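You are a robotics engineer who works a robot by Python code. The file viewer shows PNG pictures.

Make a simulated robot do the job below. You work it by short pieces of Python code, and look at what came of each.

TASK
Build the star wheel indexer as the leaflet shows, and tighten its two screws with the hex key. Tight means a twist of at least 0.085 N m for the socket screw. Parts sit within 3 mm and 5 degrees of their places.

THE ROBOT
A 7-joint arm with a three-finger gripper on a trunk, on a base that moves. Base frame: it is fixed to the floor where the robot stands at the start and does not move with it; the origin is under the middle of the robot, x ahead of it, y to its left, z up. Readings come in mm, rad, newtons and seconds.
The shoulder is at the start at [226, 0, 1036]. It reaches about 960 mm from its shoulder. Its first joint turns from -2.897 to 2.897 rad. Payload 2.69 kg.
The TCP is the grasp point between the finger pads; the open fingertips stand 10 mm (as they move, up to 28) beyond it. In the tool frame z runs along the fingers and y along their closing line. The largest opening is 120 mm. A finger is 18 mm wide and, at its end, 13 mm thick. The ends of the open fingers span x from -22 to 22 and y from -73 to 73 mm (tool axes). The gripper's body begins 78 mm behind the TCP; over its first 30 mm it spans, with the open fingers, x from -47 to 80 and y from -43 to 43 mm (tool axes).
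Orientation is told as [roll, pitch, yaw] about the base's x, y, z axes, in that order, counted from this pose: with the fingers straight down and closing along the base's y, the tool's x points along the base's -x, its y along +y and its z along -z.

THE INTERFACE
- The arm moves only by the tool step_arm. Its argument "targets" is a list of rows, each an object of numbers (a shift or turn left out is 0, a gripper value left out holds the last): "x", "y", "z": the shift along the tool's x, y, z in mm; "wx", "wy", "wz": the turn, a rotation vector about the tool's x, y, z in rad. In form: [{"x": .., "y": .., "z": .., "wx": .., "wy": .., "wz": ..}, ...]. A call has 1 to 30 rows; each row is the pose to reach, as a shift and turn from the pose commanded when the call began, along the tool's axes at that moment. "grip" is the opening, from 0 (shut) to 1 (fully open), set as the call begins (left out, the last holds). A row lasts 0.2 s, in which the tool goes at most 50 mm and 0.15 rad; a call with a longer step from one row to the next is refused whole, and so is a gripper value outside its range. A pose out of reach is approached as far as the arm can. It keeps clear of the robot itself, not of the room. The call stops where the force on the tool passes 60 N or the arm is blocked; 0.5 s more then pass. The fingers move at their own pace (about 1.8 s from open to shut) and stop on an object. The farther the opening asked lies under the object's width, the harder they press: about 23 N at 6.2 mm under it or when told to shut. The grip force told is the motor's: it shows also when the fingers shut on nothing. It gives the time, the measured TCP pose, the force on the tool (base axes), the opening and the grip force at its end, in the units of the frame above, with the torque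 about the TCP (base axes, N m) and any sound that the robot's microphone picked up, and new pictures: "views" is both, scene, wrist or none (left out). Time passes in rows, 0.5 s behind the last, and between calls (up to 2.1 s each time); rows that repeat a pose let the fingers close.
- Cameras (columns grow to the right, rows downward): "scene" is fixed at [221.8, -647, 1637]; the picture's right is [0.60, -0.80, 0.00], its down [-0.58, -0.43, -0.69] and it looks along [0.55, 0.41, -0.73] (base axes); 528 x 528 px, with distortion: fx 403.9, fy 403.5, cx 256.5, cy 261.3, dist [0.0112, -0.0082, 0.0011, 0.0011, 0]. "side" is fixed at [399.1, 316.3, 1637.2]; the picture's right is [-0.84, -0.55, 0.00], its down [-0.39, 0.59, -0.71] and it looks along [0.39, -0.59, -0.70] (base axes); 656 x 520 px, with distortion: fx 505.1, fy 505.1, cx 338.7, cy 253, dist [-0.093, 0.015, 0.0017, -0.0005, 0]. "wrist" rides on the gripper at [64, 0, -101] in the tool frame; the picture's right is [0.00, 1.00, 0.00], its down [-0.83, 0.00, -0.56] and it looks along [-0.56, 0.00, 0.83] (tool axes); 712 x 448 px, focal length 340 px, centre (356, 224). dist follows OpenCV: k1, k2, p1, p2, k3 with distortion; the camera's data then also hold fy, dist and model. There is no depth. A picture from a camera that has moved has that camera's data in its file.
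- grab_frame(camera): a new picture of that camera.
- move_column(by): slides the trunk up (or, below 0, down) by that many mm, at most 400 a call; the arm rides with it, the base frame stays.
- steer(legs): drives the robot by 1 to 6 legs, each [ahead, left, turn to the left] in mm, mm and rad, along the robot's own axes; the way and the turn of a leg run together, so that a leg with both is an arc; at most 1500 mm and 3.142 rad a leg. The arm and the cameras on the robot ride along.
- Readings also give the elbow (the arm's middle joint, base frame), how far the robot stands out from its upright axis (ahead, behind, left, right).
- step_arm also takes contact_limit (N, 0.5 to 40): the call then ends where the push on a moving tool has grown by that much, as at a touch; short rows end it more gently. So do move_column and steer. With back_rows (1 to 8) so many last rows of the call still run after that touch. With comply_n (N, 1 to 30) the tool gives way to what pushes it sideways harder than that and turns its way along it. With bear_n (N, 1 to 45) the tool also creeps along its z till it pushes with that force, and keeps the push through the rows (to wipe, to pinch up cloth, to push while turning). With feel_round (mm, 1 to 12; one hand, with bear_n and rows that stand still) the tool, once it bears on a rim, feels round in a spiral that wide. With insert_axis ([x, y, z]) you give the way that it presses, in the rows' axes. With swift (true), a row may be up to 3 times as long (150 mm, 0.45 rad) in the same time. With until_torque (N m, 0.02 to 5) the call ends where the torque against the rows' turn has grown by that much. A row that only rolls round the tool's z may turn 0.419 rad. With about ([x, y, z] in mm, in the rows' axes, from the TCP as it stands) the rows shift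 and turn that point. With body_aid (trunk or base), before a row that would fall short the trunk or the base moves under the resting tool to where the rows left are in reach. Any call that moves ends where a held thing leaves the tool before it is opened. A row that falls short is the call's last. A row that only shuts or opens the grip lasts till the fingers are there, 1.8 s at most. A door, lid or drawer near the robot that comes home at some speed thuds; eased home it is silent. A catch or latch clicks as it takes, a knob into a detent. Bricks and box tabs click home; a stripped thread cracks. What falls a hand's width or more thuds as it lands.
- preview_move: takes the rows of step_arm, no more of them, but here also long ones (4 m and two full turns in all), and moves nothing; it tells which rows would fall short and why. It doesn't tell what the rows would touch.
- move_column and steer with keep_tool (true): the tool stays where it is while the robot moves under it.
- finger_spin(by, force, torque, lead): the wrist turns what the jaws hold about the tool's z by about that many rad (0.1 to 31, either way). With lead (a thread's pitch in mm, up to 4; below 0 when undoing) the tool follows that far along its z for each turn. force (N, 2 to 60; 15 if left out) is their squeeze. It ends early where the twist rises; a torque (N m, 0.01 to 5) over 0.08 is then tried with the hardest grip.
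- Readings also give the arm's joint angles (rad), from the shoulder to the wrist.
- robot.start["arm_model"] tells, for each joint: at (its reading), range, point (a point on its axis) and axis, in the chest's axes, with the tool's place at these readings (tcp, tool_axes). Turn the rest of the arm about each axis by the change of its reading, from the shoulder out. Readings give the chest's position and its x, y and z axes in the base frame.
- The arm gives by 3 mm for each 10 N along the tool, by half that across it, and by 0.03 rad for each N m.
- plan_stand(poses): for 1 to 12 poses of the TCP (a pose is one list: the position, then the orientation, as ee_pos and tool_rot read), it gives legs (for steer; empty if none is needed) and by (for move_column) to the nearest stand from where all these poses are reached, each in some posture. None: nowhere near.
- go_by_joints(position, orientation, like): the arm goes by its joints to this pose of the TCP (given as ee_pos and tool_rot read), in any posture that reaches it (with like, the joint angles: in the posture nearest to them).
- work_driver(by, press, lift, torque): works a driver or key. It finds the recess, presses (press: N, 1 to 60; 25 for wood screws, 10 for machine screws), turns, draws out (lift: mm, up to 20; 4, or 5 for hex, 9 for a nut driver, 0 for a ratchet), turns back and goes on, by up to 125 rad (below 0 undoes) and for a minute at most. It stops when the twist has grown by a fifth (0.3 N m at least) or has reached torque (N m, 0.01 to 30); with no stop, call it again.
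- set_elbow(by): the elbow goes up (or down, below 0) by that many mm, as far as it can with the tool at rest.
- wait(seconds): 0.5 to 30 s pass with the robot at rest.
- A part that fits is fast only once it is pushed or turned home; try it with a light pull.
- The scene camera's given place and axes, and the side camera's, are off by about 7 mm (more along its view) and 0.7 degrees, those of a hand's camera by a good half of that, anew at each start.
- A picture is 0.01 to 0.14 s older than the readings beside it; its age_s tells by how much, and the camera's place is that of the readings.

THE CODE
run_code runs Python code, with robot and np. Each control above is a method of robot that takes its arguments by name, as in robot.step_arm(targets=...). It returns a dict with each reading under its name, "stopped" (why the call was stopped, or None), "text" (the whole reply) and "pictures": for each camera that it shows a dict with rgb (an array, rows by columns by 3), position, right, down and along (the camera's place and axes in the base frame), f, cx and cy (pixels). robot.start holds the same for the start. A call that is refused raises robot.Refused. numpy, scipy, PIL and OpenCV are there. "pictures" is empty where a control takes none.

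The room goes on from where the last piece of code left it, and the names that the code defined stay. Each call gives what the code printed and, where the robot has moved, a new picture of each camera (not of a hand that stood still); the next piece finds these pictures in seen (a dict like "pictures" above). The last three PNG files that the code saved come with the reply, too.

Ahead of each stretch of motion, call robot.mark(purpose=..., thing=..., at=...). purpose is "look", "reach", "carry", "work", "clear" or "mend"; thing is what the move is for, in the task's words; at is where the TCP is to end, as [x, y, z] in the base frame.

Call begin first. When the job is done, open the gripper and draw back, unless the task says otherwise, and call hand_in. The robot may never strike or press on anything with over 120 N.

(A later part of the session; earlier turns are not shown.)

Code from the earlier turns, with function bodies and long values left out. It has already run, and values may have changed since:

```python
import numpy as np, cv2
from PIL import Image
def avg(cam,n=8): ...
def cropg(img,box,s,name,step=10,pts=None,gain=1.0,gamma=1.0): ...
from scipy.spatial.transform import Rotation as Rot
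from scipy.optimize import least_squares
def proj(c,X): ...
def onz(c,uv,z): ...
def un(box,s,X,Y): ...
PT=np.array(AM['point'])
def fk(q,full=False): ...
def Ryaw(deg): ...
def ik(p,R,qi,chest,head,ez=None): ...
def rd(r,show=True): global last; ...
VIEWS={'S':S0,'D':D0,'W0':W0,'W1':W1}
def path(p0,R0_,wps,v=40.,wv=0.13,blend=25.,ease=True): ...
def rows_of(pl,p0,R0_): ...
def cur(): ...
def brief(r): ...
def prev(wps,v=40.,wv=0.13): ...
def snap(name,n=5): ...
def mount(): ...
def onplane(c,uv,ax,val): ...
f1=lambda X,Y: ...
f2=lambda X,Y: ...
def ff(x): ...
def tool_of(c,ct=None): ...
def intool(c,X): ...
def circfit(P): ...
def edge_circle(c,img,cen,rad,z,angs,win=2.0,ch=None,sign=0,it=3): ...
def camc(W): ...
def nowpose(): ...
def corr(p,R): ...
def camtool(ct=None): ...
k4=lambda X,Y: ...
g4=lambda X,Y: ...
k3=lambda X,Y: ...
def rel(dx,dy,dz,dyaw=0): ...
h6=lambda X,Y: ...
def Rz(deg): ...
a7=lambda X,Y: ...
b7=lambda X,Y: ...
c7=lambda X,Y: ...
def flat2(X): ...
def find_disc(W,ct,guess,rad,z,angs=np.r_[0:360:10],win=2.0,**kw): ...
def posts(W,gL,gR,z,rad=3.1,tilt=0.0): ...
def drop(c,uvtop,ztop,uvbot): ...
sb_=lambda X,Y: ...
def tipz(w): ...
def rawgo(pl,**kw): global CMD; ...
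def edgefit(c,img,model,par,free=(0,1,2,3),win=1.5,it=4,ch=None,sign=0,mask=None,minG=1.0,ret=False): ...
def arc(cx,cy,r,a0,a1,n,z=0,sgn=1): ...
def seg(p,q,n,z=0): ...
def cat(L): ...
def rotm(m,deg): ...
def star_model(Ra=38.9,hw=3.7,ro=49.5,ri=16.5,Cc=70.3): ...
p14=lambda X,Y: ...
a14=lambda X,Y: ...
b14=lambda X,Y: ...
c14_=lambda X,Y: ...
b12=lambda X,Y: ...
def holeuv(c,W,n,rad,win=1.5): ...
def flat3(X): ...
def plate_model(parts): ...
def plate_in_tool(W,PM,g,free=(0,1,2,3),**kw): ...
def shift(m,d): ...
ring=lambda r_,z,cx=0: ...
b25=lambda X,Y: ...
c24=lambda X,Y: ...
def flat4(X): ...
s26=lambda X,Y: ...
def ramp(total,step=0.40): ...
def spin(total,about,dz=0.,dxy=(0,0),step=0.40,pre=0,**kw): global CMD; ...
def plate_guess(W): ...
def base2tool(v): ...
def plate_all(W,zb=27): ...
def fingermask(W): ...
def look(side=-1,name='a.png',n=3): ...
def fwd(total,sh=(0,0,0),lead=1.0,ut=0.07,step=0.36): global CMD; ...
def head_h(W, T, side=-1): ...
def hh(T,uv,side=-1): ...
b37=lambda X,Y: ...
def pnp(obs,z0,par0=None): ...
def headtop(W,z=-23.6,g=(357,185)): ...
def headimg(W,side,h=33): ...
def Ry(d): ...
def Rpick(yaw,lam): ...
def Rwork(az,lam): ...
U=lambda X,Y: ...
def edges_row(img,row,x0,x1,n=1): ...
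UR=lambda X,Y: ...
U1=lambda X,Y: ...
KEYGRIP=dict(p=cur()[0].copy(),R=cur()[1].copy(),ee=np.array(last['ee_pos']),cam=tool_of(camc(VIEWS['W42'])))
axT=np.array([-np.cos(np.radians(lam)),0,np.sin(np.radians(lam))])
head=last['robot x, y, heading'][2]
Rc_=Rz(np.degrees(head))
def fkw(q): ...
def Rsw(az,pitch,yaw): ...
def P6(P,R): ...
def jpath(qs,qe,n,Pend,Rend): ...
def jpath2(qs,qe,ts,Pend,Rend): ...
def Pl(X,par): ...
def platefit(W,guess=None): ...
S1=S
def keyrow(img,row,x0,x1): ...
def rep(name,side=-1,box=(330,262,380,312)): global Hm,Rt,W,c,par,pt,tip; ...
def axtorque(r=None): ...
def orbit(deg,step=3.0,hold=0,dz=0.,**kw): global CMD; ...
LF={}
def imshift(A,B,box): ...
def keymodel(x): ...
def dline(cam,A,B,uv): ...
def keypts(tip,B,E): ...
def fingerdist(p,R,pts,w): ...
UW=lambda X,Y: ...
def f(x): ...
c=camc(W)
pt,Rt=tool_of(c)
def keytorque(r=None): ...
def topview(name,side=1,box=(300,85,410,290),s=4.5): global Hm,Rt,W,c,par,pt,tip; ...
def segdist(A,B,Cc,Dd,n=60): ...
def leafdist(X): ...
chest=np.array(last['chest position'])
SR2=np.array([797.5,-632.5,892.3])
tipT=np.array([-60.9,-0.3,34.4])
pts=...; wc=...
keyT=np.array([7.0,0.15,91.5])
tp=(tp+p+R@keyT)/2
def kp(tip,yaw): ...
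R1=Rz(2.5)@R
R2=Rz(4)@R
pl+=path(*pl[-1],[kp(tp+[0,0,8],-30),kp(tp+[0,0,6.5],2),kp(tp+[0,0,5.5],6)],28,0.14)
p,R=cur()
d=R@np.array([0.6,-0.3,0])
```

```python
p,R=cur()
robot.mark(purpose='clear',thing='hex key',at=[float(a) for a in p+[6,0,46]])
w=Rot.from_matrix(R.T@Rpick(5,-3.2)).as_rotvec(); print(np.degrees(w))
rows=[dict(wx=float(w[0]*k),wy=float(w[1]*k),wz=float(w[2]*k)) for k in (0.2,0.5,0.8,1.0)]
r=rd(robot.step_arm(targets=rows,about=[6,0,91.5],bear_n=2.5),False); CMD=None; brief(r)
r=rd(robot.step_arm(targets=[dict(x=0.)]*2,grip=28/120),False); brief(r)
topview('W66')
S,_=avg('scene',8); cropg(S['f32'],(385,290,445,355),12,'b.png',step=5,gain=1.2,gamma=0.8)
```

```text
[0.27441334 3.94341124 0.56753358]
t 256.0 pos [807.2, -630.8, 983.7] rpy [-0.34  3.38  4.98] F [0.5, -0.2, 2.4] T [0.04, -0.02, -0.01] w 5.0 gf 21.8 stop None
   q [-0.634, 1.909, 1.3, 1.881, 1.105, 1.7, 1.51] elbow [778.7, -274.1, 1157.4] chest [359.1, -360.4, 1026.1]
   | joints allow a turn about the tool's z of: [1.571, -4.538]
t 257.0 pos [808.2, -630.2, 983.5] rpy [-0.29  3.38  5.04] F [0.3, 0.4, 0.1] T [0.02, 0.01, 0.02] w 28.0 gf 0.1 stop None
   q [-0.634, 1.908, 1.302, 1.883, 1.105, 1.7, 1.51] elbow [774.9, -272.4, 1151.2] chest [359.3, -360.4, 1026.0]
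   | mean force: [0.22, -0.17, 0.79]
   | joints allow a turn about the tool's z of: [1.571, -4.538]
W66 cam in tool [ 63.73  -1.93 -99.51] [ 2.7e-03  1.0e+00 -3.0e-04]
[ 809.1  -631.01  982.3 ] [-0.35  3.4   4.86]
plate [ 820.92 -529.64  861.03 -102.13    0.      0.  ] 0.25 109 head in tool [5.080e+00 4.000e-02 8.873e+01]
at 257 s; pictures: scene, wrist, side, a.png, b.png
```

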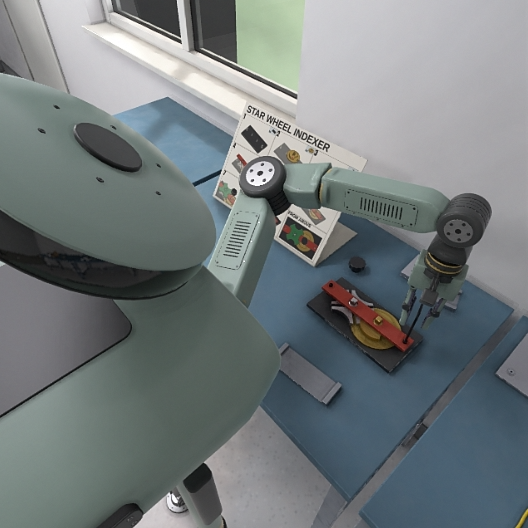

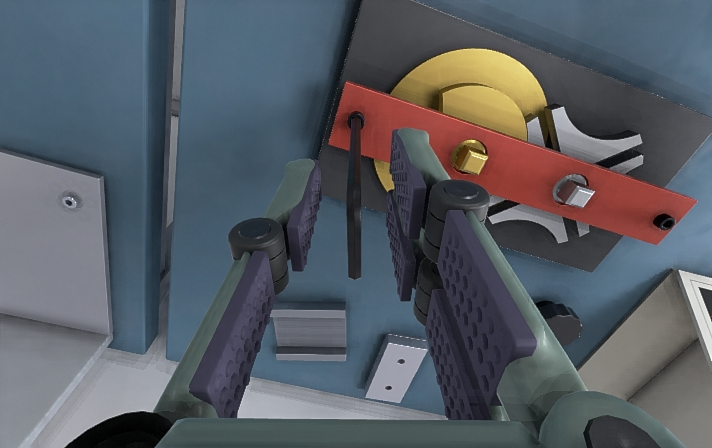

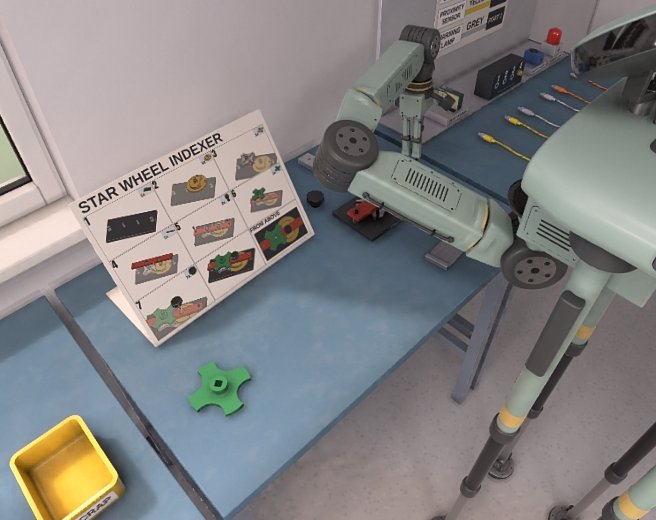

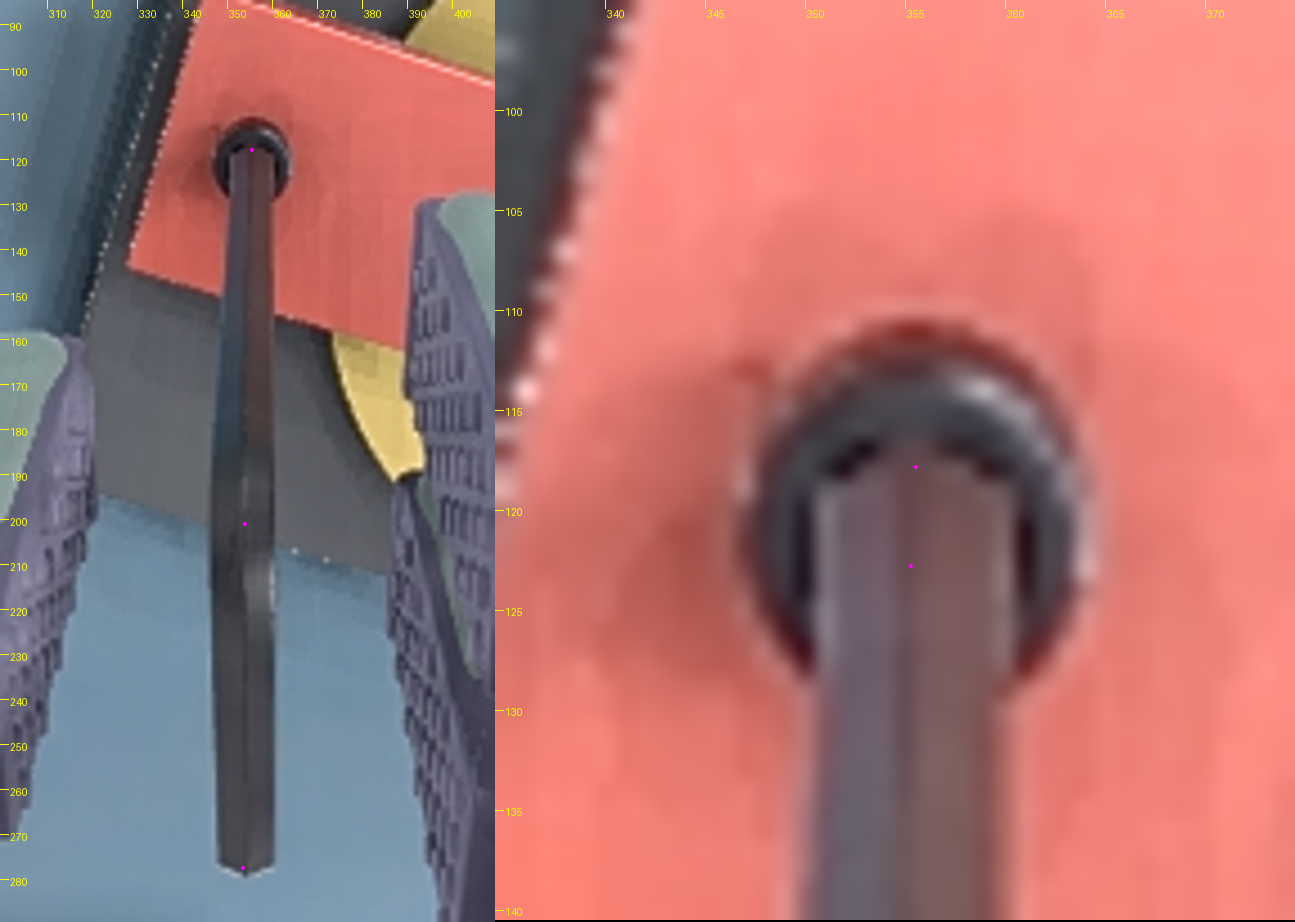

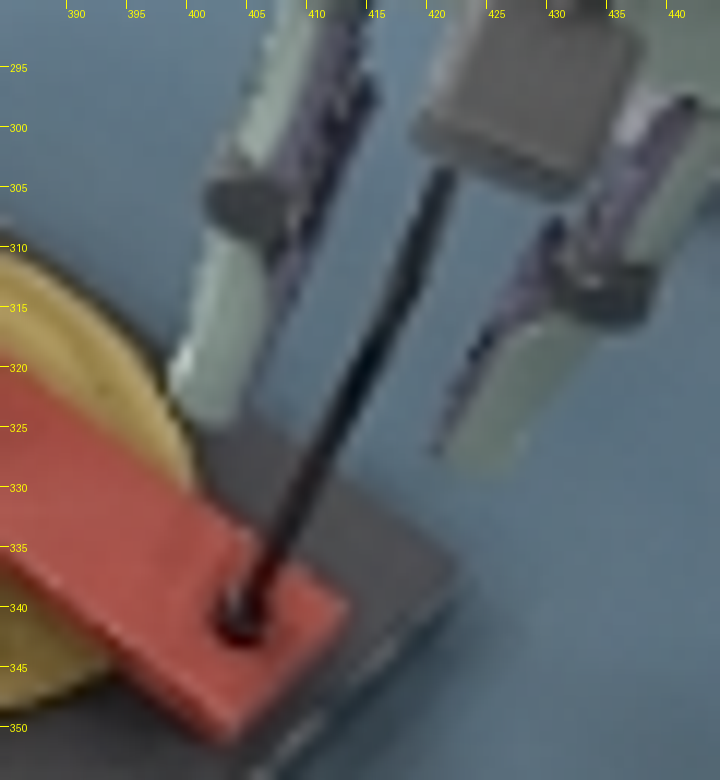

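```python
Hc=onz(c,(355.5,121.5),895.0); Ktip=np.r_[Hc[:2]+[-0.1,0],892.2]; Rk=Rz(5)@Ry(4.0); print(Ktip)
KB=Ktip+Rk@[0,0,91.8]; KE=KB+Rk@[32.1,0,0]; KP=keypts(Ktip,KB,KE)
Rs_=Rk@Rwork(-90,10); Ps=Ktip-Rs_@tipT; print(Ps.round(1))
p0,R0c=cur(); chest=np.array(last['chest position']); qi=np.array(last['joint angles'])
Pb=Ps-Rs_[:,2]*24
wps=[(p0-R0c[:,2]*50,R0c),(np.array([806,-598,1042.]),Rsw(-85,32,42)),(np.array([801,-573,1008.]),Rsw(-85,62,76)),(Pb+[0,6,14],Rs_),(Pb,Rs_)]
pl=path(p0,R0c,wps,24,0.13); print(len(pl))
for p,R in pl:
    qi,e,el=ik(p,R,qi,chest,head,1130); wc=p-235*R[:,2]
    print(p.round(0),'key',round(fingerdist(p,R,KP,28),1),qi.round(2),round(e,1),el.round(0),wc.round(0))
t=robot.preview_move(targets=rows_of(pl+[(Ps,Rs_)],p0,R0c))['text']; print(t)
```

```text
[ 797.78221313 -632.36839253  892.2       ]
[ 800.  -608.8  958. ]
21
[ 809. -630.  991.] key 9.8 [-0.61  1.83  1.23  1.87  1.15  1.79  1.47] 0.0 [ 788. -281. 1131.] [ 822. -628. 1226.]
[ 810. -630. 1011.] key 9.8 [-0.59  1.83  1.18  1.84  1.15  1.85  1.47] 0.0 [ 790. -287. 1130.] [ 824. -628. 1246.]
[ 811. -629. 1030.] key 17.5 [-0.58  1.82  1.13  1.81  1.14  1.89  1.44] 0.0 [ 790. -287. 1130.] [ 825. -621. 1264.]
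[ 810. -624. 1035.] key 21.6 [-0.64  1.82  1.11  1.84  1.12  1.83  1.38] 0.0 [ 785. -269. 1130.] [ 826. -600. 1268.]
[ 809. -620. 1036.] key 23.0 [-0.71  1.82  1.1   1.88  1.09  1.74  1.31] 0.0 [ 775. -244. 1130.] [ 824. -575. 1266.]
[ 809. -615. 1037.] key 25.0 [-0.79  1.82  1.09  1.93  1.07  1.64  1.25] 0.0 [ 763. -220. 1130.] [ 821. -551. 1263.]
[ 808. -610. 1039.] key 27.7 [-0.87  1.82  1.08  1.99  1.06  1.54  1.18] 0.0 [ 749. -196. 1130.] [ 816. -527. 1259.]
[ 807. -605. 1040.] key 30.9 [-0.95  1.82  1.08  2.04  1.04  1.44  1.11] 0.0 [ 733. -172. 1130.] [ 809. -504. 1252.]
[ 806. -600. 1041.] key 34.0 [-1.03  1.82  1.07  2.1   1.04  1.33  1.04] 0.0 [ 715. -151. 1130.] [ 800. -483. 1245.]
[ 806. -596. 1039.] key 34.2 [-1.12  1.82  1.09  2.14  1.    1.22  1.  ] 0.0 [ 696. -130. 1130.] [ 797. -462. 1232.]
[ 805. -592. 1033.] key 31.7 [-1.19  1.82  1.13  2.18  0.95  1.09  0.99] 0.0 [ 676. -113. 1130.] [ 799. -442. 1215.]
[ 804. -588. 1028.] key 29.8 [-1.27  1.82  1.18  2.22  0.88  0.97  0.99] 0.0 [ 655.  -97. 1130.] [ 799. -423. 1195.]
[ 803. -584. 1022.] key 29.0 [-1.34  1.83  1.23  2.26  0.81  0.85  1.  ] 0.0 [ 635.  -84. 1130.] [ 797. -405. 1175.]
[ 802. -579. 1017.] key 29.1 [-1.41  1.83  1.28  2.3   0.73  0.74  1.03] 0.0 [ 616.  -74. 1130.] [ 793. -389. 1154.]
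[ 801. -575. 1011.] key 29.9 [-1.46  1.84  1.34  2.34  0.64  0.63  1.08] 0.0 [ 599.  -65. 1129.] [ 787. -374. 1131.]
[ 801. -574. 1005.] key 28.6 [-1.5   1.85  1.41  2.36  0.5   0.54  1.17] 0.0 [ 588.  -61. 1129.] [ 785. -364. 1108.]
[ 800. -575.  997.] key 24.7 [-1.51  1.85  1.5   2.38  0.3   0.47  1.32] 0.0 [ 585.  -59. 1128.] [ 785. -357. 1083.]
[ 799. -577.  989.] key 21.2 [-1.51  1.86  1.58  2.39  0.05  0.43  1.52] 0.0 [ 585.  -59. 1128.] [ 785. -353. 1057.]
[ 799. -579.  980.] key 18.9 [-1.5   1.87  1.67  2.4  -0.23  0.42  1.76] 0.0 [ 588.  -60. 1127.] [ 783. -350. 1031.]
[ 798. -583.  968.] key 18.9 [-1.47  1.88  1.75  2.4  -0.43  0.41  1.96] 0.0 [ 597.  -64. 1128.] [ 781. -352. 1010.]
[ 798. -585.  962.] key 16.8 [-1.45  1.88  1.78  2.4  -0.49  0.41  2.03] 0.0 [ 602.  -67. 1129.] [ 781. -354. 1003.]
every row is in reach
at 257 s; pictures: scene, wrist, side
```

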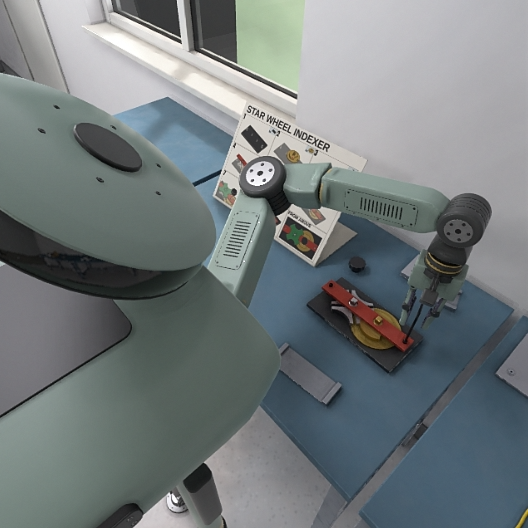

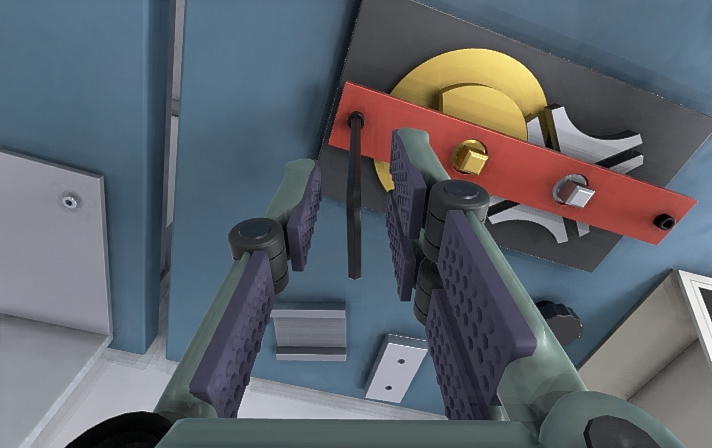

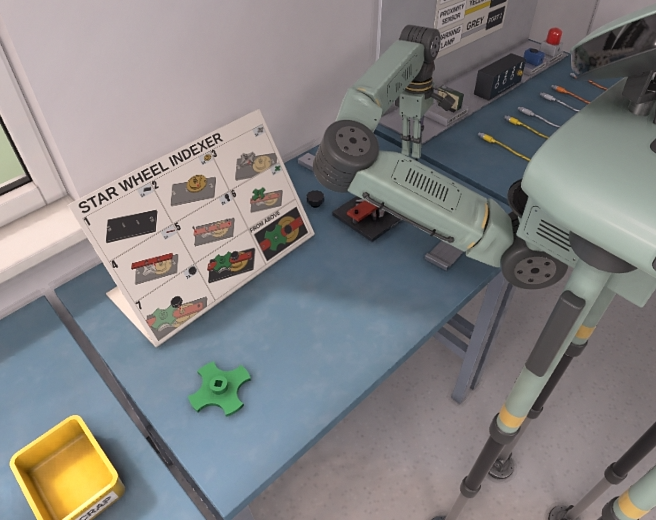

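```python
robot.mark(purpose='reach',thing='hex key',at=[float(a) for a in Ps])
r=rawgo(pl+[pl[-1]])
W=snap('W67',8); c=camc(W); pt,Rt=tool_of(c); o=platefit(W); par=o[0]; print(pt.round(2),par.round(2),o[1],o[2])
cropg(W['f32'],(230,70,400,280),5,'a.png',step=10,gain=1.4,gamma=0.8,pts=list(proj(c,[Ktip,KB,KE,Pl((105.1,0,33),par)])))
```

```text
t 262.2 pos [797.8, -579.0, 986.2] rpy [-11.46  73.11  81.7 ] F [1.0, 0.3, -0.7] T [-0.03, 0.02, -0.02] w 28.0 gf 0.1 stop stopped in row 20: the arm was blocked (forearm on something outside); the commanded pose is now the measured one
   q [-1.447, 1.257, 1.358, 2.391, 1.077, 0.766, 0.606] elbow [602.7, -65.9, 925.5] chest [357.8, -360.5, 1028.2]
   | joints allow a turn about the tool's z of: [2.618, -3.665]
   | the forearm leant on something, up to 29 N
   | stops so far: 1
   | stopped in row 20: the arm was blocked (forearm on something outside); the commanded pose is now the measured one
W67 cam in tool [  65.63    0.52 -101.6 ] [3.9e-03 1.0e+00 9.0e-04]
[ 796.18 -578.64  987.49] [ 817.44 -529.42  866.71 -101.68    0.      0.  ] 0.14595587950190791 29
at 262 s; pictures: scene, wrist, side, a.png
```

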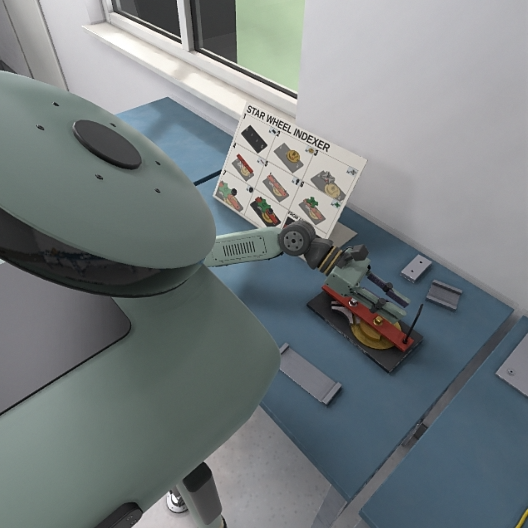

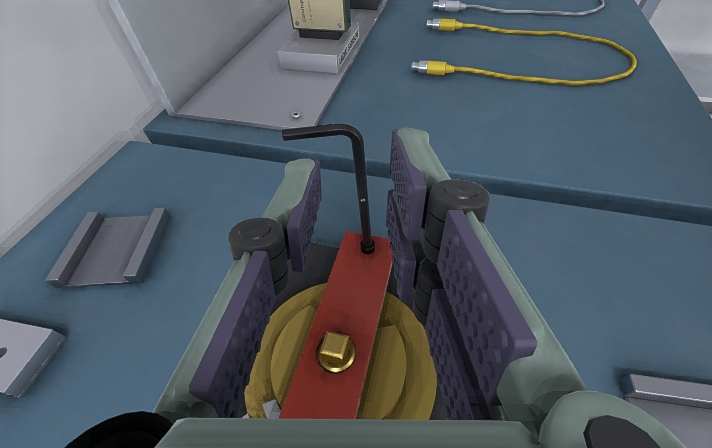

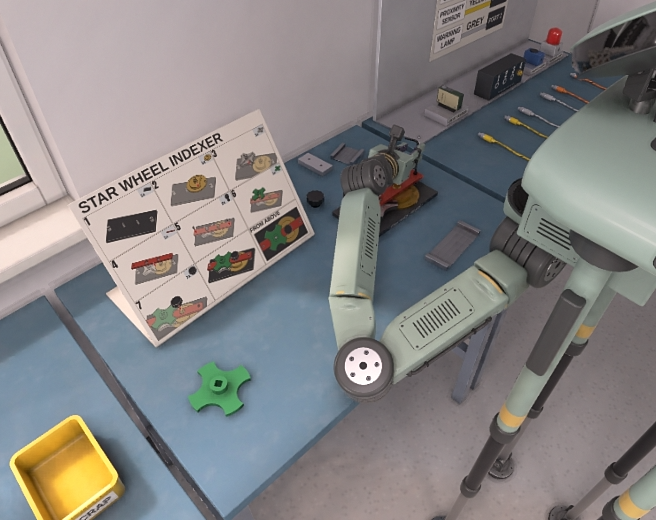

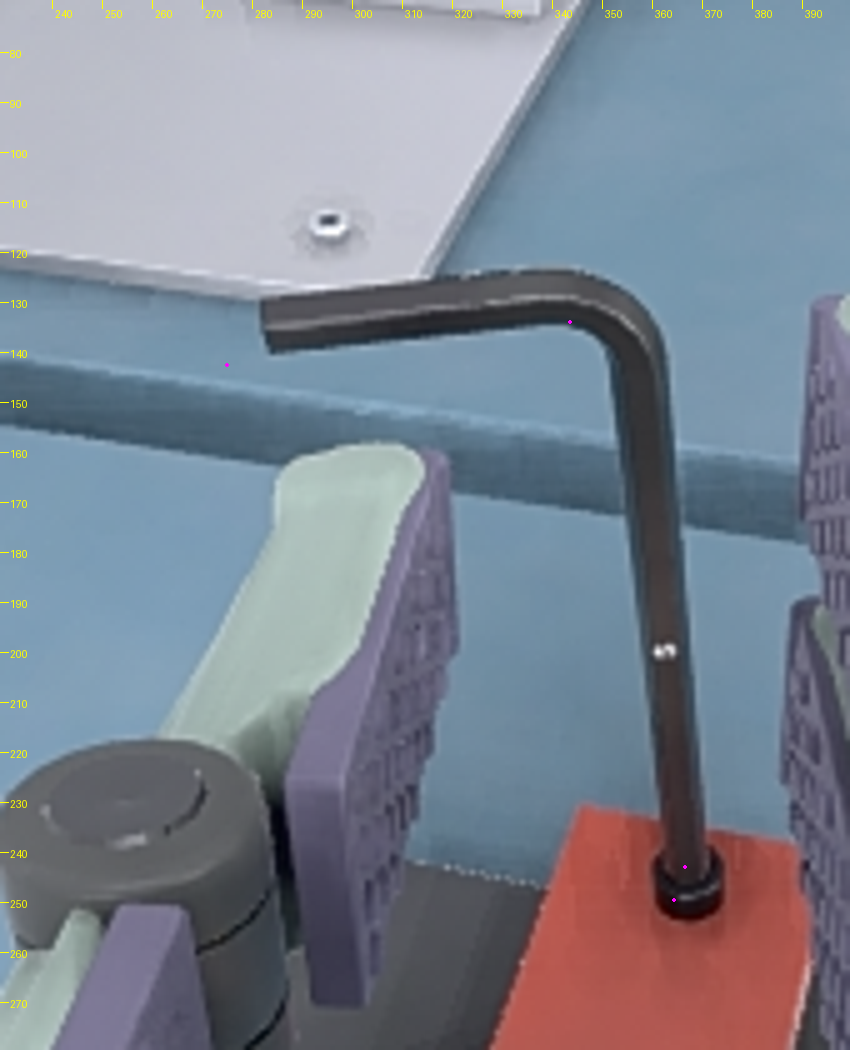

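```python
p,R=cur()
robot.mark(purpose='mend',thing='elbow off the bench',at=[float(a) for a in p])
r=rd(robot.set_elbow(by=230),False); brief(r); CMD=None
W=snap('W68',8); c=camc(W); pt,Rt=tool_of(c); o=platefit(W); par=o[0]; print(pt.round(2),par.round(2),o[1],o[2])
cropg(W['f32'],(230,70,400,280),5,'a.png',step=10,gain=1.4,gamma=0.8,pts=list(proj(c,[Ktip,KB,KE,Pl((105.1,0,33),par)])))
```

```text
t 264.0 pos [797.7, -579.1, 986.0] rpy [-11.46  73.11  81.7 ] F [-0.4, -0.5, 0.2] T [-0.01, 0.01, -0.01] w 28.0 gf 0.1 stop None
   q [-1.497, 1.923, 1.627, 2.391, -0.148, 0.422, 1.702] elbow [584.3, -67.0, 1151.0] chest [357.6, -360.9, 1027.9]
   | stops so far: 1
W68 cam in tool [  65.78    0.53 -101.44] [0.0037 1.     0.0013]
[ 796.12 -578.83  987.3 ] [ 817.61 -528.97  867.18 -101.85    0.      0.  ] 0.14288998466295938 29
at 264 s; pictures: scene, wrist, side, a.png
```

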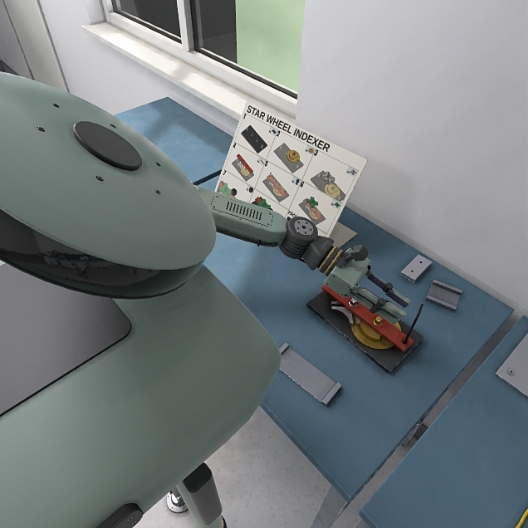

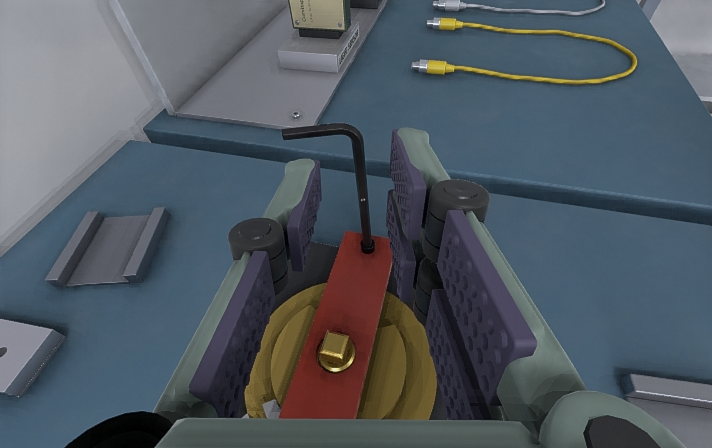

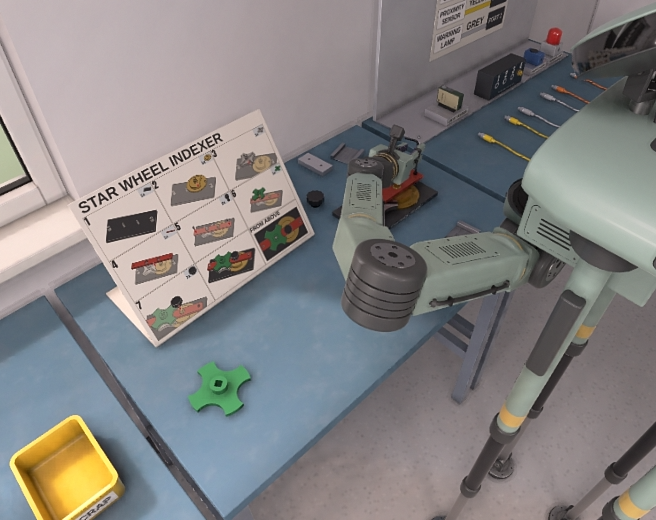

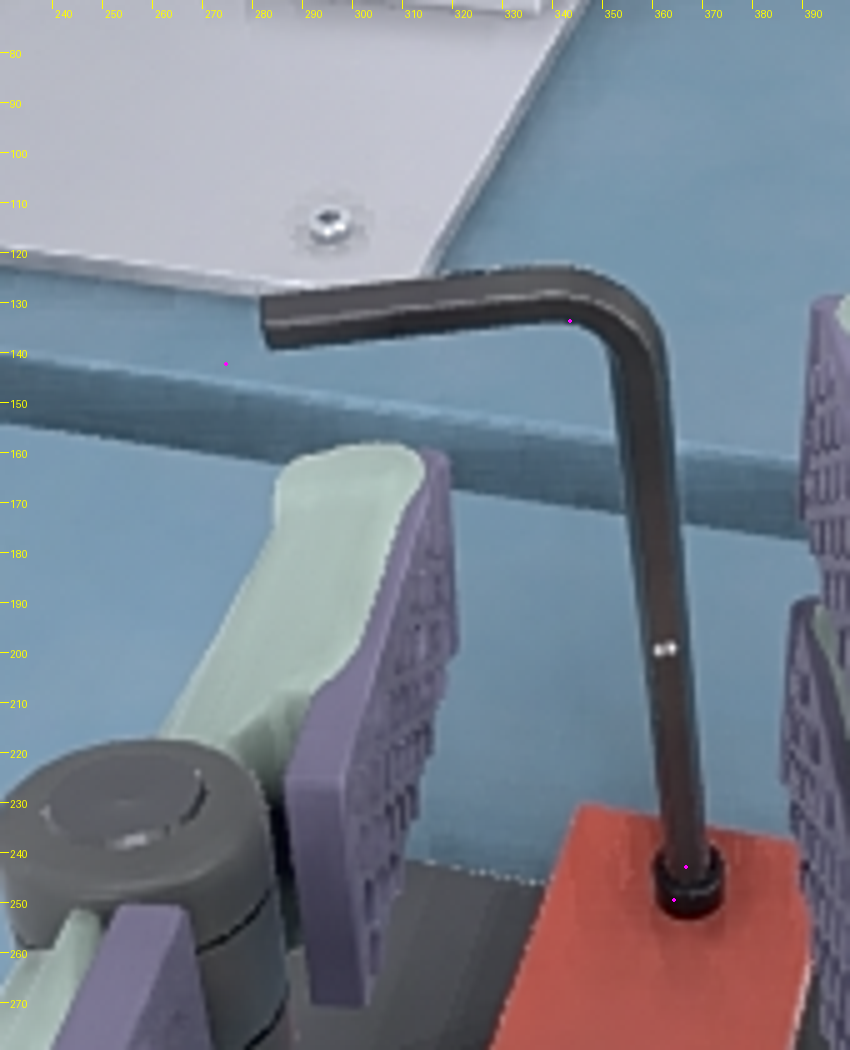

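```python
S3,_=avg('scene',8)
for nm,box in [('right near',(382,360,398,375)),('left corner',(302,290,318,305)),('rack',(280,340,300,360)),('keyrack',(425,278,465,310)),('leaflet',(240,98,300,130))]:
    print(nm,imshift(S1,S3,box))
def jac(q):
    p,R,pts,axs=fk(q,True); return p,R,np.r_[np.cross(axs,p-pts).T/1000,axs.T],pts
def track(q,pl,Wt=np.ones(7),k=0.,qr=None,sub=6,ch=None):
    ch=np.array(last['chest position']) if ch is None else ch
    q=np.array(q,float); out=[]; pa,Ra,_,_=jac(q)
    for P,R in pl:
        Pl_=Rc_.T@(P-ch); Rl=Rc_.T@R; pa,Ra,_,_=jac(q); w=Rot.from_matrix(Rl@Ra.T).as_rotvec()
        for s in np.linspace(0,1,sub+1)[1:]:
            Pt=pa+(Pl_-pa)*s; Rt_=Rot.from_rotvec(w*s).as_matrix()@Ra
            for it in range(2):
                p,Rr,J,pts=jac(q); e=np.r_[(Pt-p)/1000,Rot.from_matrix(Rt_@Rr.T).as_rotvec()]
                Wi=np.diag(1/Wt); Jp=Wi@J.T@np.linalg.inv(J@Wi@J.T+1e-6*np.eye(6)); dq=Jp@e
                if k and it==0: dq+=(np.eye(7)-Jp@J)@(qr-q)*k/sub
                q=q+dq
        out.append((q.copy(),Rc_@jac(q)[3][3]+ch))
    return out
qs=np.array([-0.634,1.908,1.302,1.883,1.105,1.7,1.51])
o=track(qs,pl,ch=np.array([358.5,-360.4,1026.5]))
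for (q,el),(p,R) in list(zip(o,pl))[8:]: print(p.round(0),q.round(2),el.round(0))
print(robot.start['joint angles'])
```

```text
right near [-0.  0.]
left corner [0.   0.02]
rack [-0.01  0.01]
keyrack [ 0.01 -0.01]
leaflet [ 0. -0.]
[ 806. -600. 1041.] [-1.02  1.79  1.06  2.1   1.06  1.36  1.03] [ 720. -152. 1121.]
[ 806. -596. 1039.] [-1.07  1.74  1.06  2.14  1.07  1.29  0.96] [ 709. -135. 1105.]
[ 805. -592. 1033.] [-1.12  1.68  1.07  2.18  1.07  1.23  0.9 ] [ 700. -120. 1083.]
[ 804. -588. 1028.] [-1.17  1.62  1.08  2.22  1.07  1.16  0.85] [ 688. -106. 1060.]
[ 803. -584. 1022.] [-1.22  1.55  1.1   2.26  1.08  1.1   0.79] [ 675.  -94. 1036.]
[ 802. -579. 1017.] [-1.27  1.49  1.13  2.3   1.09  1.03  0.74] [ 660.  -83. 1012.]
[ 801. -575. 1011.] [-1.33  1.43  1.16  2.33  1.1   0.97  0.69] [644. -74. 988.]
[ 801. -574. 1005.] [-1.37  1.36  1.21  2.36  1.11  0.91  0.64] [629. -70. 964.]
[ 800. -575.  997.] [-1.4   1.29  1.26  2.37  1.11  0.86  0.61] [619. -71. 938.]
[ 799. -577.  989.] [-1.43  1.22  1.32  2.38  1.1   0.82  0.59] [607. -73. 913.]
[ 799. -579.  980.] [-1.47  1.16  1.38  2.39  1.1   0.77  0.57] [593. -77. 888.]
[ 798. -583.  968.] [-1.49  1.11  1.44  2.4   1.12  0.74  0.56] [585. -81. 871.]
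[ 798. -585.  962.] [-1.49  1.1   1.46  2.4   1.13  0.73  0.57] [584. -83. 867.]
[-1.573, 1.955, 0.887, 2.03, -2.262, -1.937, -0.731]
at 264 s; pictures: none, as the robot has not moved
```

```python
def pnp(W,obs,prior=(4,0.006)):
    c0=camc(W)
    def mk(x):
        c=dict(c0); Rr=Rot.from_rotvec(x[3:]).as_matrix(); c['position']=np.array(c0['position'])+x[:3]
        for k in('right','down','along'): c[k]=Rr@np.array(c0[k])
        return c
    def f(x):
        c=mk(x); return np.r_[np.concatenate([(proj(c,X)[0]-np.array(uv))/sg for X,uv,sg in obs]),x[:3]/prior[0],x[3:]/prior[1]]
    s=least_squares(f,np.zeros(6),x_scale=[1,1,1,.003,.003,.003]); print('pnp',s.x[:3].round(2),np.degrees(s.x[3:]).round(2),s.fun[:-6].round(1)); return mk(s.x)
parW=np.array([820.2,-530.0,861.8,-102.2,0,0])
cropg(W['f32'],(30,190,450,420),3.4,'a.png',step=20,gain=1.3,gamma=0.8,pts=list(proj(c,[Pl((118,18.1,27),parW),Pl((118,-18.1,27),parW),Pl((35.25,0,37.2),parW),Pl((105.1,0,33),parW),(975.4,-623.8,860.5),(980.8,-693.6,860.5),(1051.2,-688.1,860.5),(1045,-618.3,860.5)])))
```

```text
at 264 s; pictures: a.png
```

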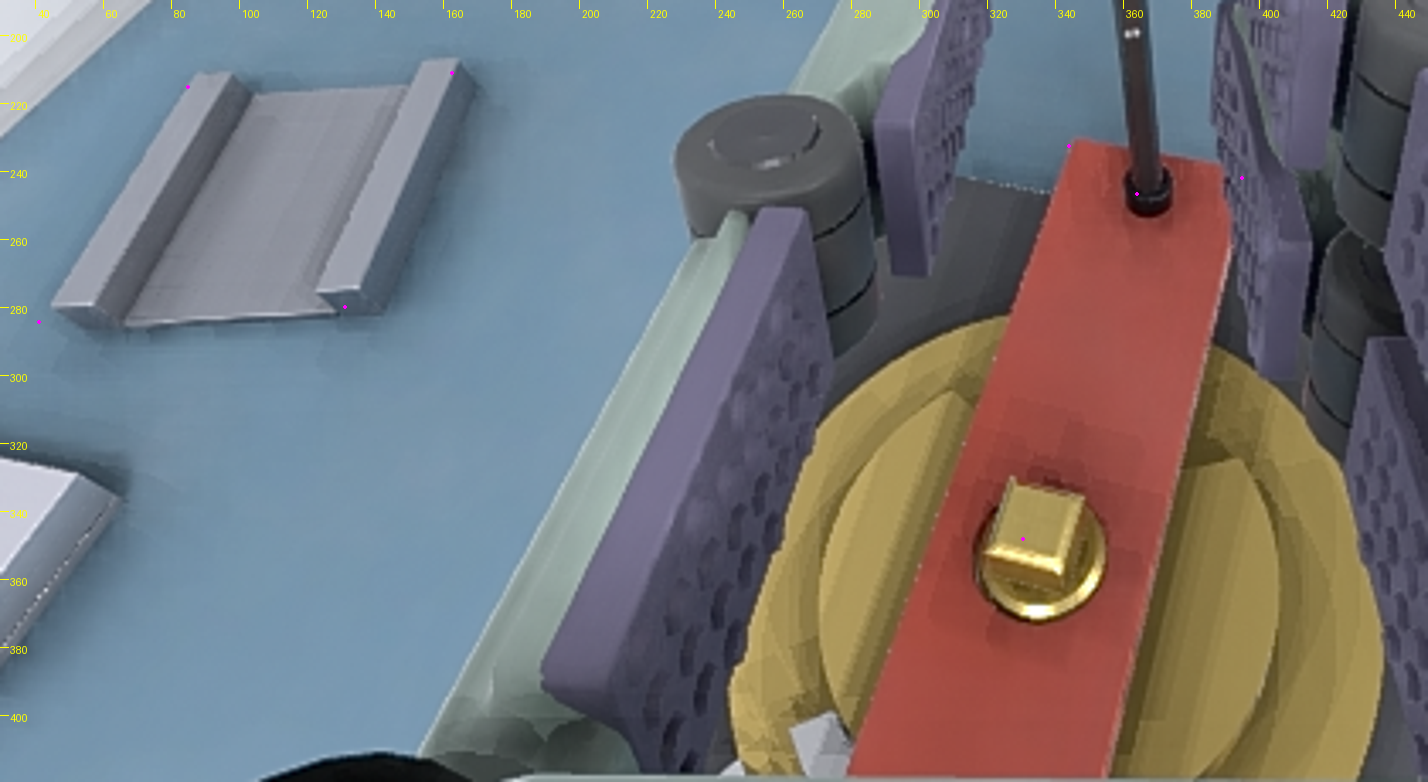

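```python
UA=lambda X,Y: un((30,190,450,420),3.4,X,Y); UW=lambda X,Y: un((230,70,400,280),5,X,Y)
obs=[(Pl((118,18.1,27),parW),UA(1076,138),0.7),(Pl((35.25,0,37.2),parW),UA(1036,526),0.7),(Pl((105.1,0,33),parW),UW(689,866),0.5),
((975.4,-623.8,860.5),UA(356,289),1),((980.8,-693.6,860.5),UA(460,58),1),((1051.2,-688.1,860.5),UA(196,72),1),((1045,-618.3,860.5),UA(51,304),1)]
c2=pnp(W,obs); pt,Rt=tool_of(c2); print(pt.round(2),'reading',last['ee_pos'])
c=c2
Hc=onz(c,UW(689,866),894.8)
def f(x):
    tip,R=keymodel(x); B=tip+R@[0,0,91.8]; E=B+R@[32.1,0,0]
    r=list(proj(c,E)[0]-UW(264,322))+[dline(c,tip,B,UW(640,380)),dline(c,tip,B,UW(662,630)),dline(c,tip,B,UW(681,830)),dline(c,B,E,UW(520,296))]
    r+=list((tip[:2]-Hc[:2])*3)
    return np.array(r)
s=least_squares(f,[797,-632,0,3,5]); print(s.x.round(2),f(s.x).round(2))
Ktip,Rk=keymodel(s.x)
Rs_=Rk@Rwork(-90,10); Ps=Ktip-Rs_@tipT; print(Ps.round(1),'az',np.degrees(np.arctan2(Rs_[1,2],Rs_[0,2])))
KB=Ktip+Rk@[0,0,91.8]; KE=KB+Rk@[32.1,0,0]; KP=keypts(Ktip,KB,KE)
p0,R0c=cur(); Pc=p0+(Ps-pt); Rc=Rs_@Rt.T@R0c
pl=path(p0,R0c,[(Pc-Rc[:,2]*20,Rc),(Pc,Rc)],9,0.05)
o=track(last['joint angles'],pl)
for (q,el),(p,R) in zip(o,pl): print(p.round(0),round(fingerdist(p+pt-p0,R,KP,28),1),q.round(2),el.round(0))
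```

```text
pnp [ 1.99  0.93 -0.63] [0.28 0.17 0.26] [ 1.4 -1.6 -0.6 -0.8 -0.4  1.1 -0.3  0.8  0.3  0.3  0.2 -0.  -0.4  0.4]
[ 798.2  -577.41  986.27] reading [797.7, -579.1, 986.0]
[ 7.9795e+02 -6.3319e+02  2.1000e-01  2.4900e+00  6.4300e+00] [ 1.82  0.27  1.7   0.32 -0.51 -0.07  0.19  0.02]
[ 797.9 -610.3  958.5] az -84.01481669254818
[ 798. -580.  984.] 19.5 [-1.49  1.91  1.64  2.39 -0.15  0.41  1.71] [ 587.  -66. 1145.]
[ 797. -583.  979.] 16.9 [-1.49  1.87  1.66  2.4  -0.15  0.39  1.71] [ 590.  -63. 1132.]
[ 796. -587.  972.] 15.7 [-1.48  1.83  1.68  2.41 -0.15  0.36  1.73] [ 594.  -60. 1115.]
[ 796. -591.  966.] 15.6 [-1.47  1.78  1.71  2.42 -0.16  0.33  1.74] [ 598.  -57. 1098.]
[ 796. -596.  962.] 12.8 [-1.45  1.75  1.72  2.42 -0.16  0.3   1.74] [ 603.  -58. 1088.]
[ 797. -604.  960.] 10.7 [-1.43  1.74  1.73  2.42 -0.16  0.28  1.75] [ 611.  -61. 1084.]
[ 797. -610.  959.] 10.7 [-1.41  1.74  1.73  2.42 -0.16  0.26  1.75] [ 618.  -64. 1082.]
[ 797. -612.  958.] 10.7 [-1.4   1.73  1.73  2.42 -0.16  0.25  1.75] [ 620.  -65. 1081.]
at 264 s; pictures: none, as the robot has not moved
```

```python
robot.mark(purpose='reach',thing='hex key',at=[float(a) for a in Pc])
r=rawgo(pl+[pl[-1]],grip=20/120)
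W=snap('W69',8); c=camc(W); pt,Rt=tool_of(c)
box=(246,90,400,300)
a=cropg(W['f32'],box,4.5,'a.png',step=10,gain=1.4,gamma=0.8); b=cropg(VIEWS['W46']['f32'],box,4.5,'a.png',step=10,gain=1.4,gamma=0.8)
im=Image.new('RGB',(a.width+b.width,a.height)); im.paste(a,(0,0)); im.paste(b,(a.width,0)); im.save('a.png')
```

```text
t 266.2 pos [797.1, -610.5, 957.5] rpy [ 12.49  79.41 108.35] F [-0.1, -0.8, 0.5] T [-0.02, 0.0, 0.0] w 19.8 gf 0.0 stop None
   q [-1.403, 1.735, 1.726, 2.421, -0.138, 0.255, 1.728] elbow [620.5, -64.1, 1079.5] chest [357.6, -360.7, 1028.0]
   | joints allow a turn about the tool's z of: [2.443, -1.92]
   | stops so far: 1
W69 cam in tool [ 65.15  -0.28 -99.62] [ 0.0059  1.     -0.0033]
at 266 s; pictures: scene, wrist, side, a.png
```

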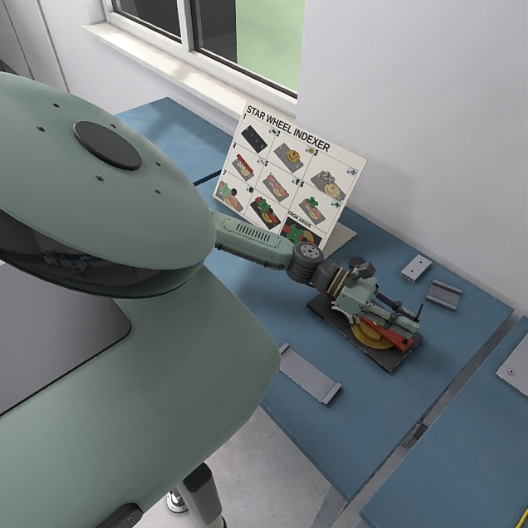

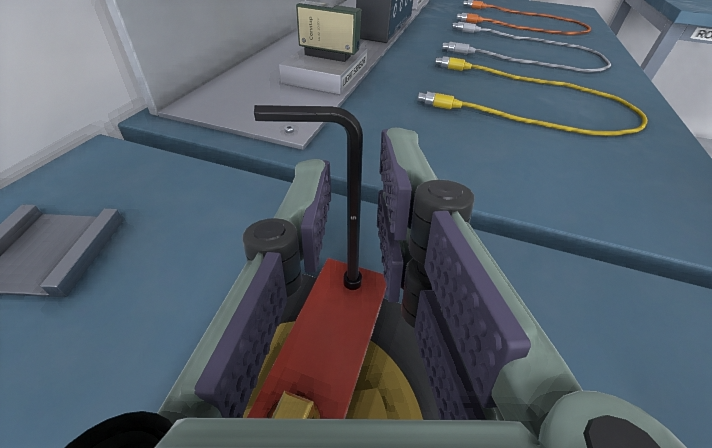

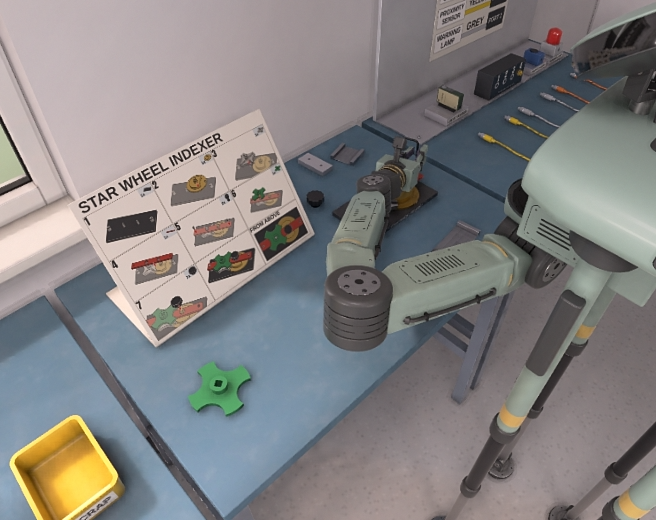

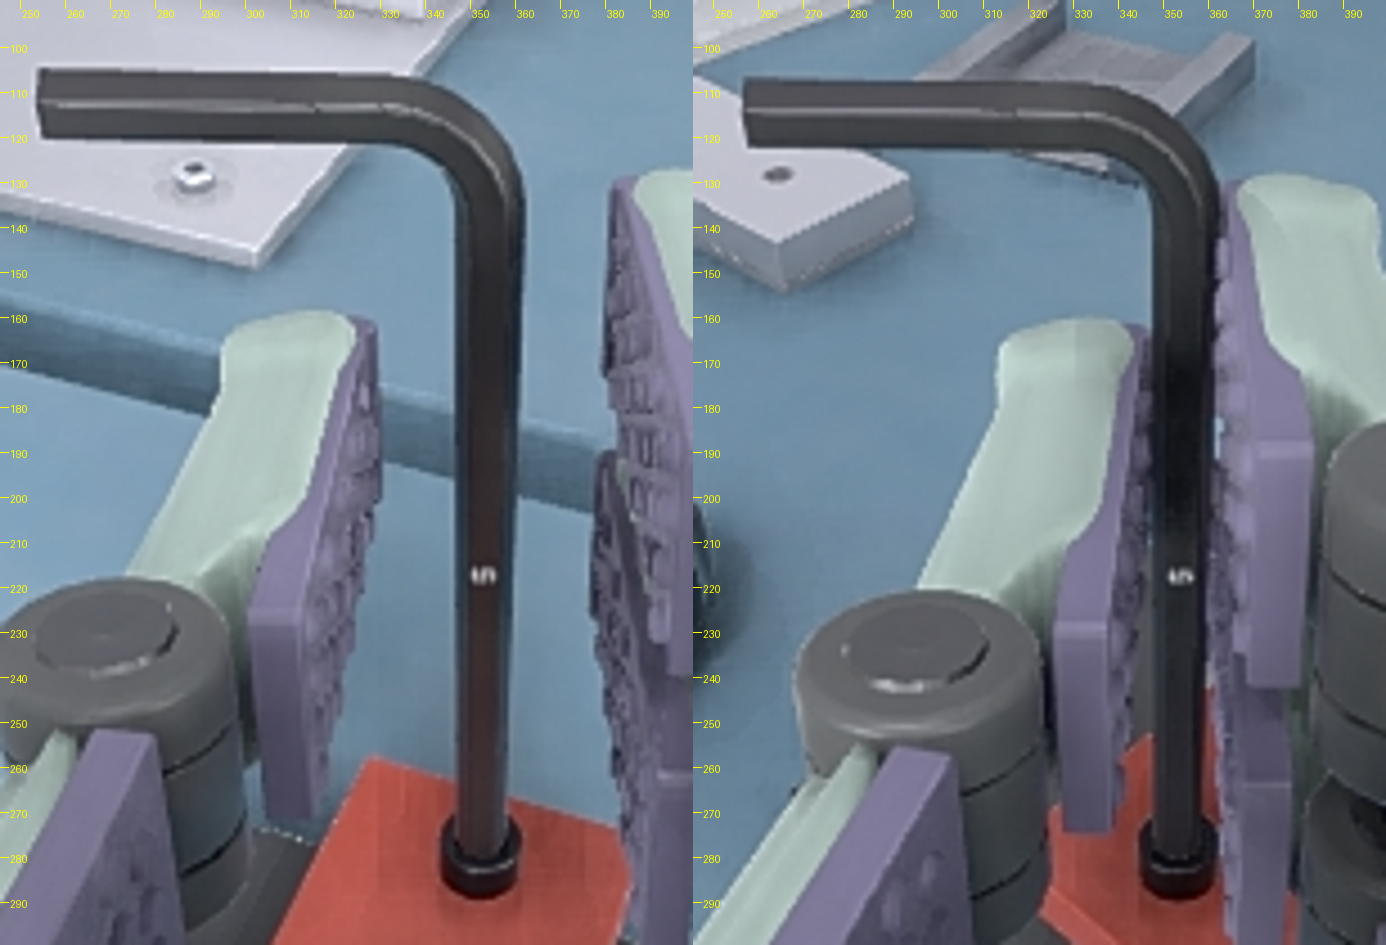

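```python
p,R=cur()
r=rawgo([(p,R)]*3,grip=0.0)
tipT2=tipT+[0.9,0,-1.4]
p0,R0c=cur(); kax=R0c@axT
Pr=KEYGRIP['p']+[0.6,0,0]; Rr_=KEYGRIP['R']; print(Pr)
wps=[(p0-kax*30,R0c),(np.array([830,-615,1005.]),Rsw(-85,62,80)),(np.array([890,-628,1000.]),Rsw(-70,34,48)),(np.array([960,-640,965.]),Rsw(-20,13,14)),(Pr+[-3,0,38],Rr_),(Pr+[0,0,16],Rr_)]
pl=[(p0-kax*1.5,R0c),(p0-kax*5,R0c)]+path(p0-kax*5,R0c,wps,30,0.12); print(len(pl))
o=track(last['joint angles'],pl)
for (q,el),(p,R) in zip(o,pl): print(p.round(0),'tip',(p+R@tipT2).round(0),q.round(2),el.round(0),leafdist(np.linspace(el,p-235*R[:,2],20)).round(0))
print(robot.preview_move(targets=rows_of(pl+[(Pr,Rr_)],p0,R0c))['text'])
```

```text
t 267.6 pos [797.3, -610.5, 957.5] rpy [ 12.26  79.35 108.06] F [1.0, -0.3, 0.4] T [-0.02, -0.07, 0.03] w 6.4 gf 22.2 stop None
   q [-1.403, 1.735, 1.726, 2.421, -0.138, 0.253, 1.728] elbow [620.5, -64.1, 1079.5] chest [357.7, -360.7, 1028.0]
   | mean force: [0.34, 0.01, 0.17]
   | joints allow a turn about the tool's z of: [2.443, -1.92]
   | stops so far: 1
[1005.9949382  -641.57323925  886.20544142]
25
[ 797. -612.  960.] tip [ 797. -634.  895.] [-1.4   1.73  1.72  2.42 -0.14  0.25  1.73] [ 620.  -64. 1081.] 189.0
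[ 798. -612.  963.] tip [ 798. -634.  898.] [-1.41  1.74  1.71  2.42 -0.15  0.26  1.72] [ 620.  -64. 1084.] 191.0
[ 798. -612.  972.] tip [ 798. -634.  907.] [-1.41  1.76  1.69  2.42 -0.16  0.26  1.7 ] [ 618.  -65. 1091.] 194.0
[ 802. -612.  987.] tip [ 803. -632.  922.] [-1.41  1.83  1.64  2.4  -0.17  0.28  1.67] [ 617.  -71. 1116.] 201.0
[ 810. -613.  994.] tip [ 815. -627.  927.] [-1.39  1.93  1.61  2.37 -0.16  0.32  1.66] [ 618.  -84. 1152.] 203.0
[ 818. -614.  999.] tip [ 827. -622.  931.] [-1.37  2.03  1.59  2.33 -0.14  0.36  1.65] [ 618. -100. 1187.] 206.0
[ 826. -615. 1003.] tip [ 840. -618.  936.] [-1.35  2.13  1.58  2.29 -0.11  0.4   1.64] [ 616. -119. 1217.] 210.0
[ 835. -616. 1004.] tip [ 853. -614.  939.] [-1.33  2.21  1.58  2.25 -0.08  0.43  1.64] [ 615. -138. 1242.] 213.0
[ 843. -618. 1004.] tip [ 866. -611.  940.] [-1.29  2.28  1.59  2.2  -0.04  0.47  1.66] [ 616. -157. 1261.] 216.0
[ 852. -620. 1003.] tip [ 880. -609.  942.] [-1.26  2.34  1.6   2.16  0.    0.49  1.67] [ 617. -176. 1278.] 219.0
[ 860. -622. 1002.] tip [ 893. -607.  944.] [-1.22  2.41  1.62  2.13  0.05  0.52  1.68] [ 616. -196. 1294.] 225.0
[ 869. -623. 1002.] tip [ 906. -606.  947.] [-1.17  2.47  1.65  2.09  0.09  0.54  1.69] [ 615. -216. 1307.] 232.0
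[ 877. -625. 1001.] tip [ 919. -605.  951.] [-1.12  2.52  1.68  2.06  0.14  0.55  1.71] [ 614. -236. 1319.] 240.0
[ 886. -627. 1000.] tip [ 932. -605.  955.] [-1.06  2.57  1.72  2.04  0.19  0.57  1.72] [ 612. -256. 1329.] 249.0
[ 895. -629.  997.] tip [ 945. -606.  956.] [-0.98  2.6   1.78  1.99  0.25  0.6   1.73] [ 617. -273. 1333.] 254.0
[ 905. -631.  992.] tip [ 958. -608.  954.] [-0.89  2.6   1.86  1.93  0.32  0.67  1.75] [ 628. -288. 1332.] 255.0
[ 915. -632.  987.] tip [ 971. -611.  953.] [-0.79  2.59  1.92  1.87  0.4   0.73  1.77] [ 640. -301. 1329.] 258.0
[ 926. -634.  982.] tip [ 983. -614.  951.] [-0.7   2.57  1.98  1.82  0.48  0.8   1.8 ] [ 652. -315. 1324.] 264.0
[ 936. -636.  977.] tip [ 996. -618.  949.] [-0.62  2.55  2.03  1.76  0.55  0.86  1.83] [ 663. -328. 1319.] 271.0
[ 946. -638.  972.] tip [1008. -622.  947.] [-0.54  2.53  2.08  1.71  0.63  0.92  1.86] [ 674. -341. 1313.] 278.0
[ 957. -639.  966.] tip [1020. -626.  944.] [-0.47  2.5   2.12  1.66  0.7   0.97  1.89] [ 685. -354. 1306.] 283.0
[ 973. -640.  952.] tip [1038. -630.  931.] [-0.4   2.44  2.16  1.59  0.77  1.03  1.95] [ 704. -366. 1291.] 277.0
[ 993. -641.  932.] tip [1058. -634.  910.] [-0.33  2.36  2.2   1.5   0.82  1.09  2.03] [ 725. -378. 1269.] 263.0
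[1004. -642.  911.] tip [1069. -636.  889.] [-0.3   2.31  2.23  1.46  0.85  1.1   2.06] [ 738. -385. 1254.] 253.0
[1006. -642.  902.] tip [1071. -636.  880.] [-0.3   2.29  2.24  1.46  0.86  1.08  2.06] [ 741. -386. 1249.] 250.0
every row is in reach
at 268 s; pictures: scene, wrist, side
```

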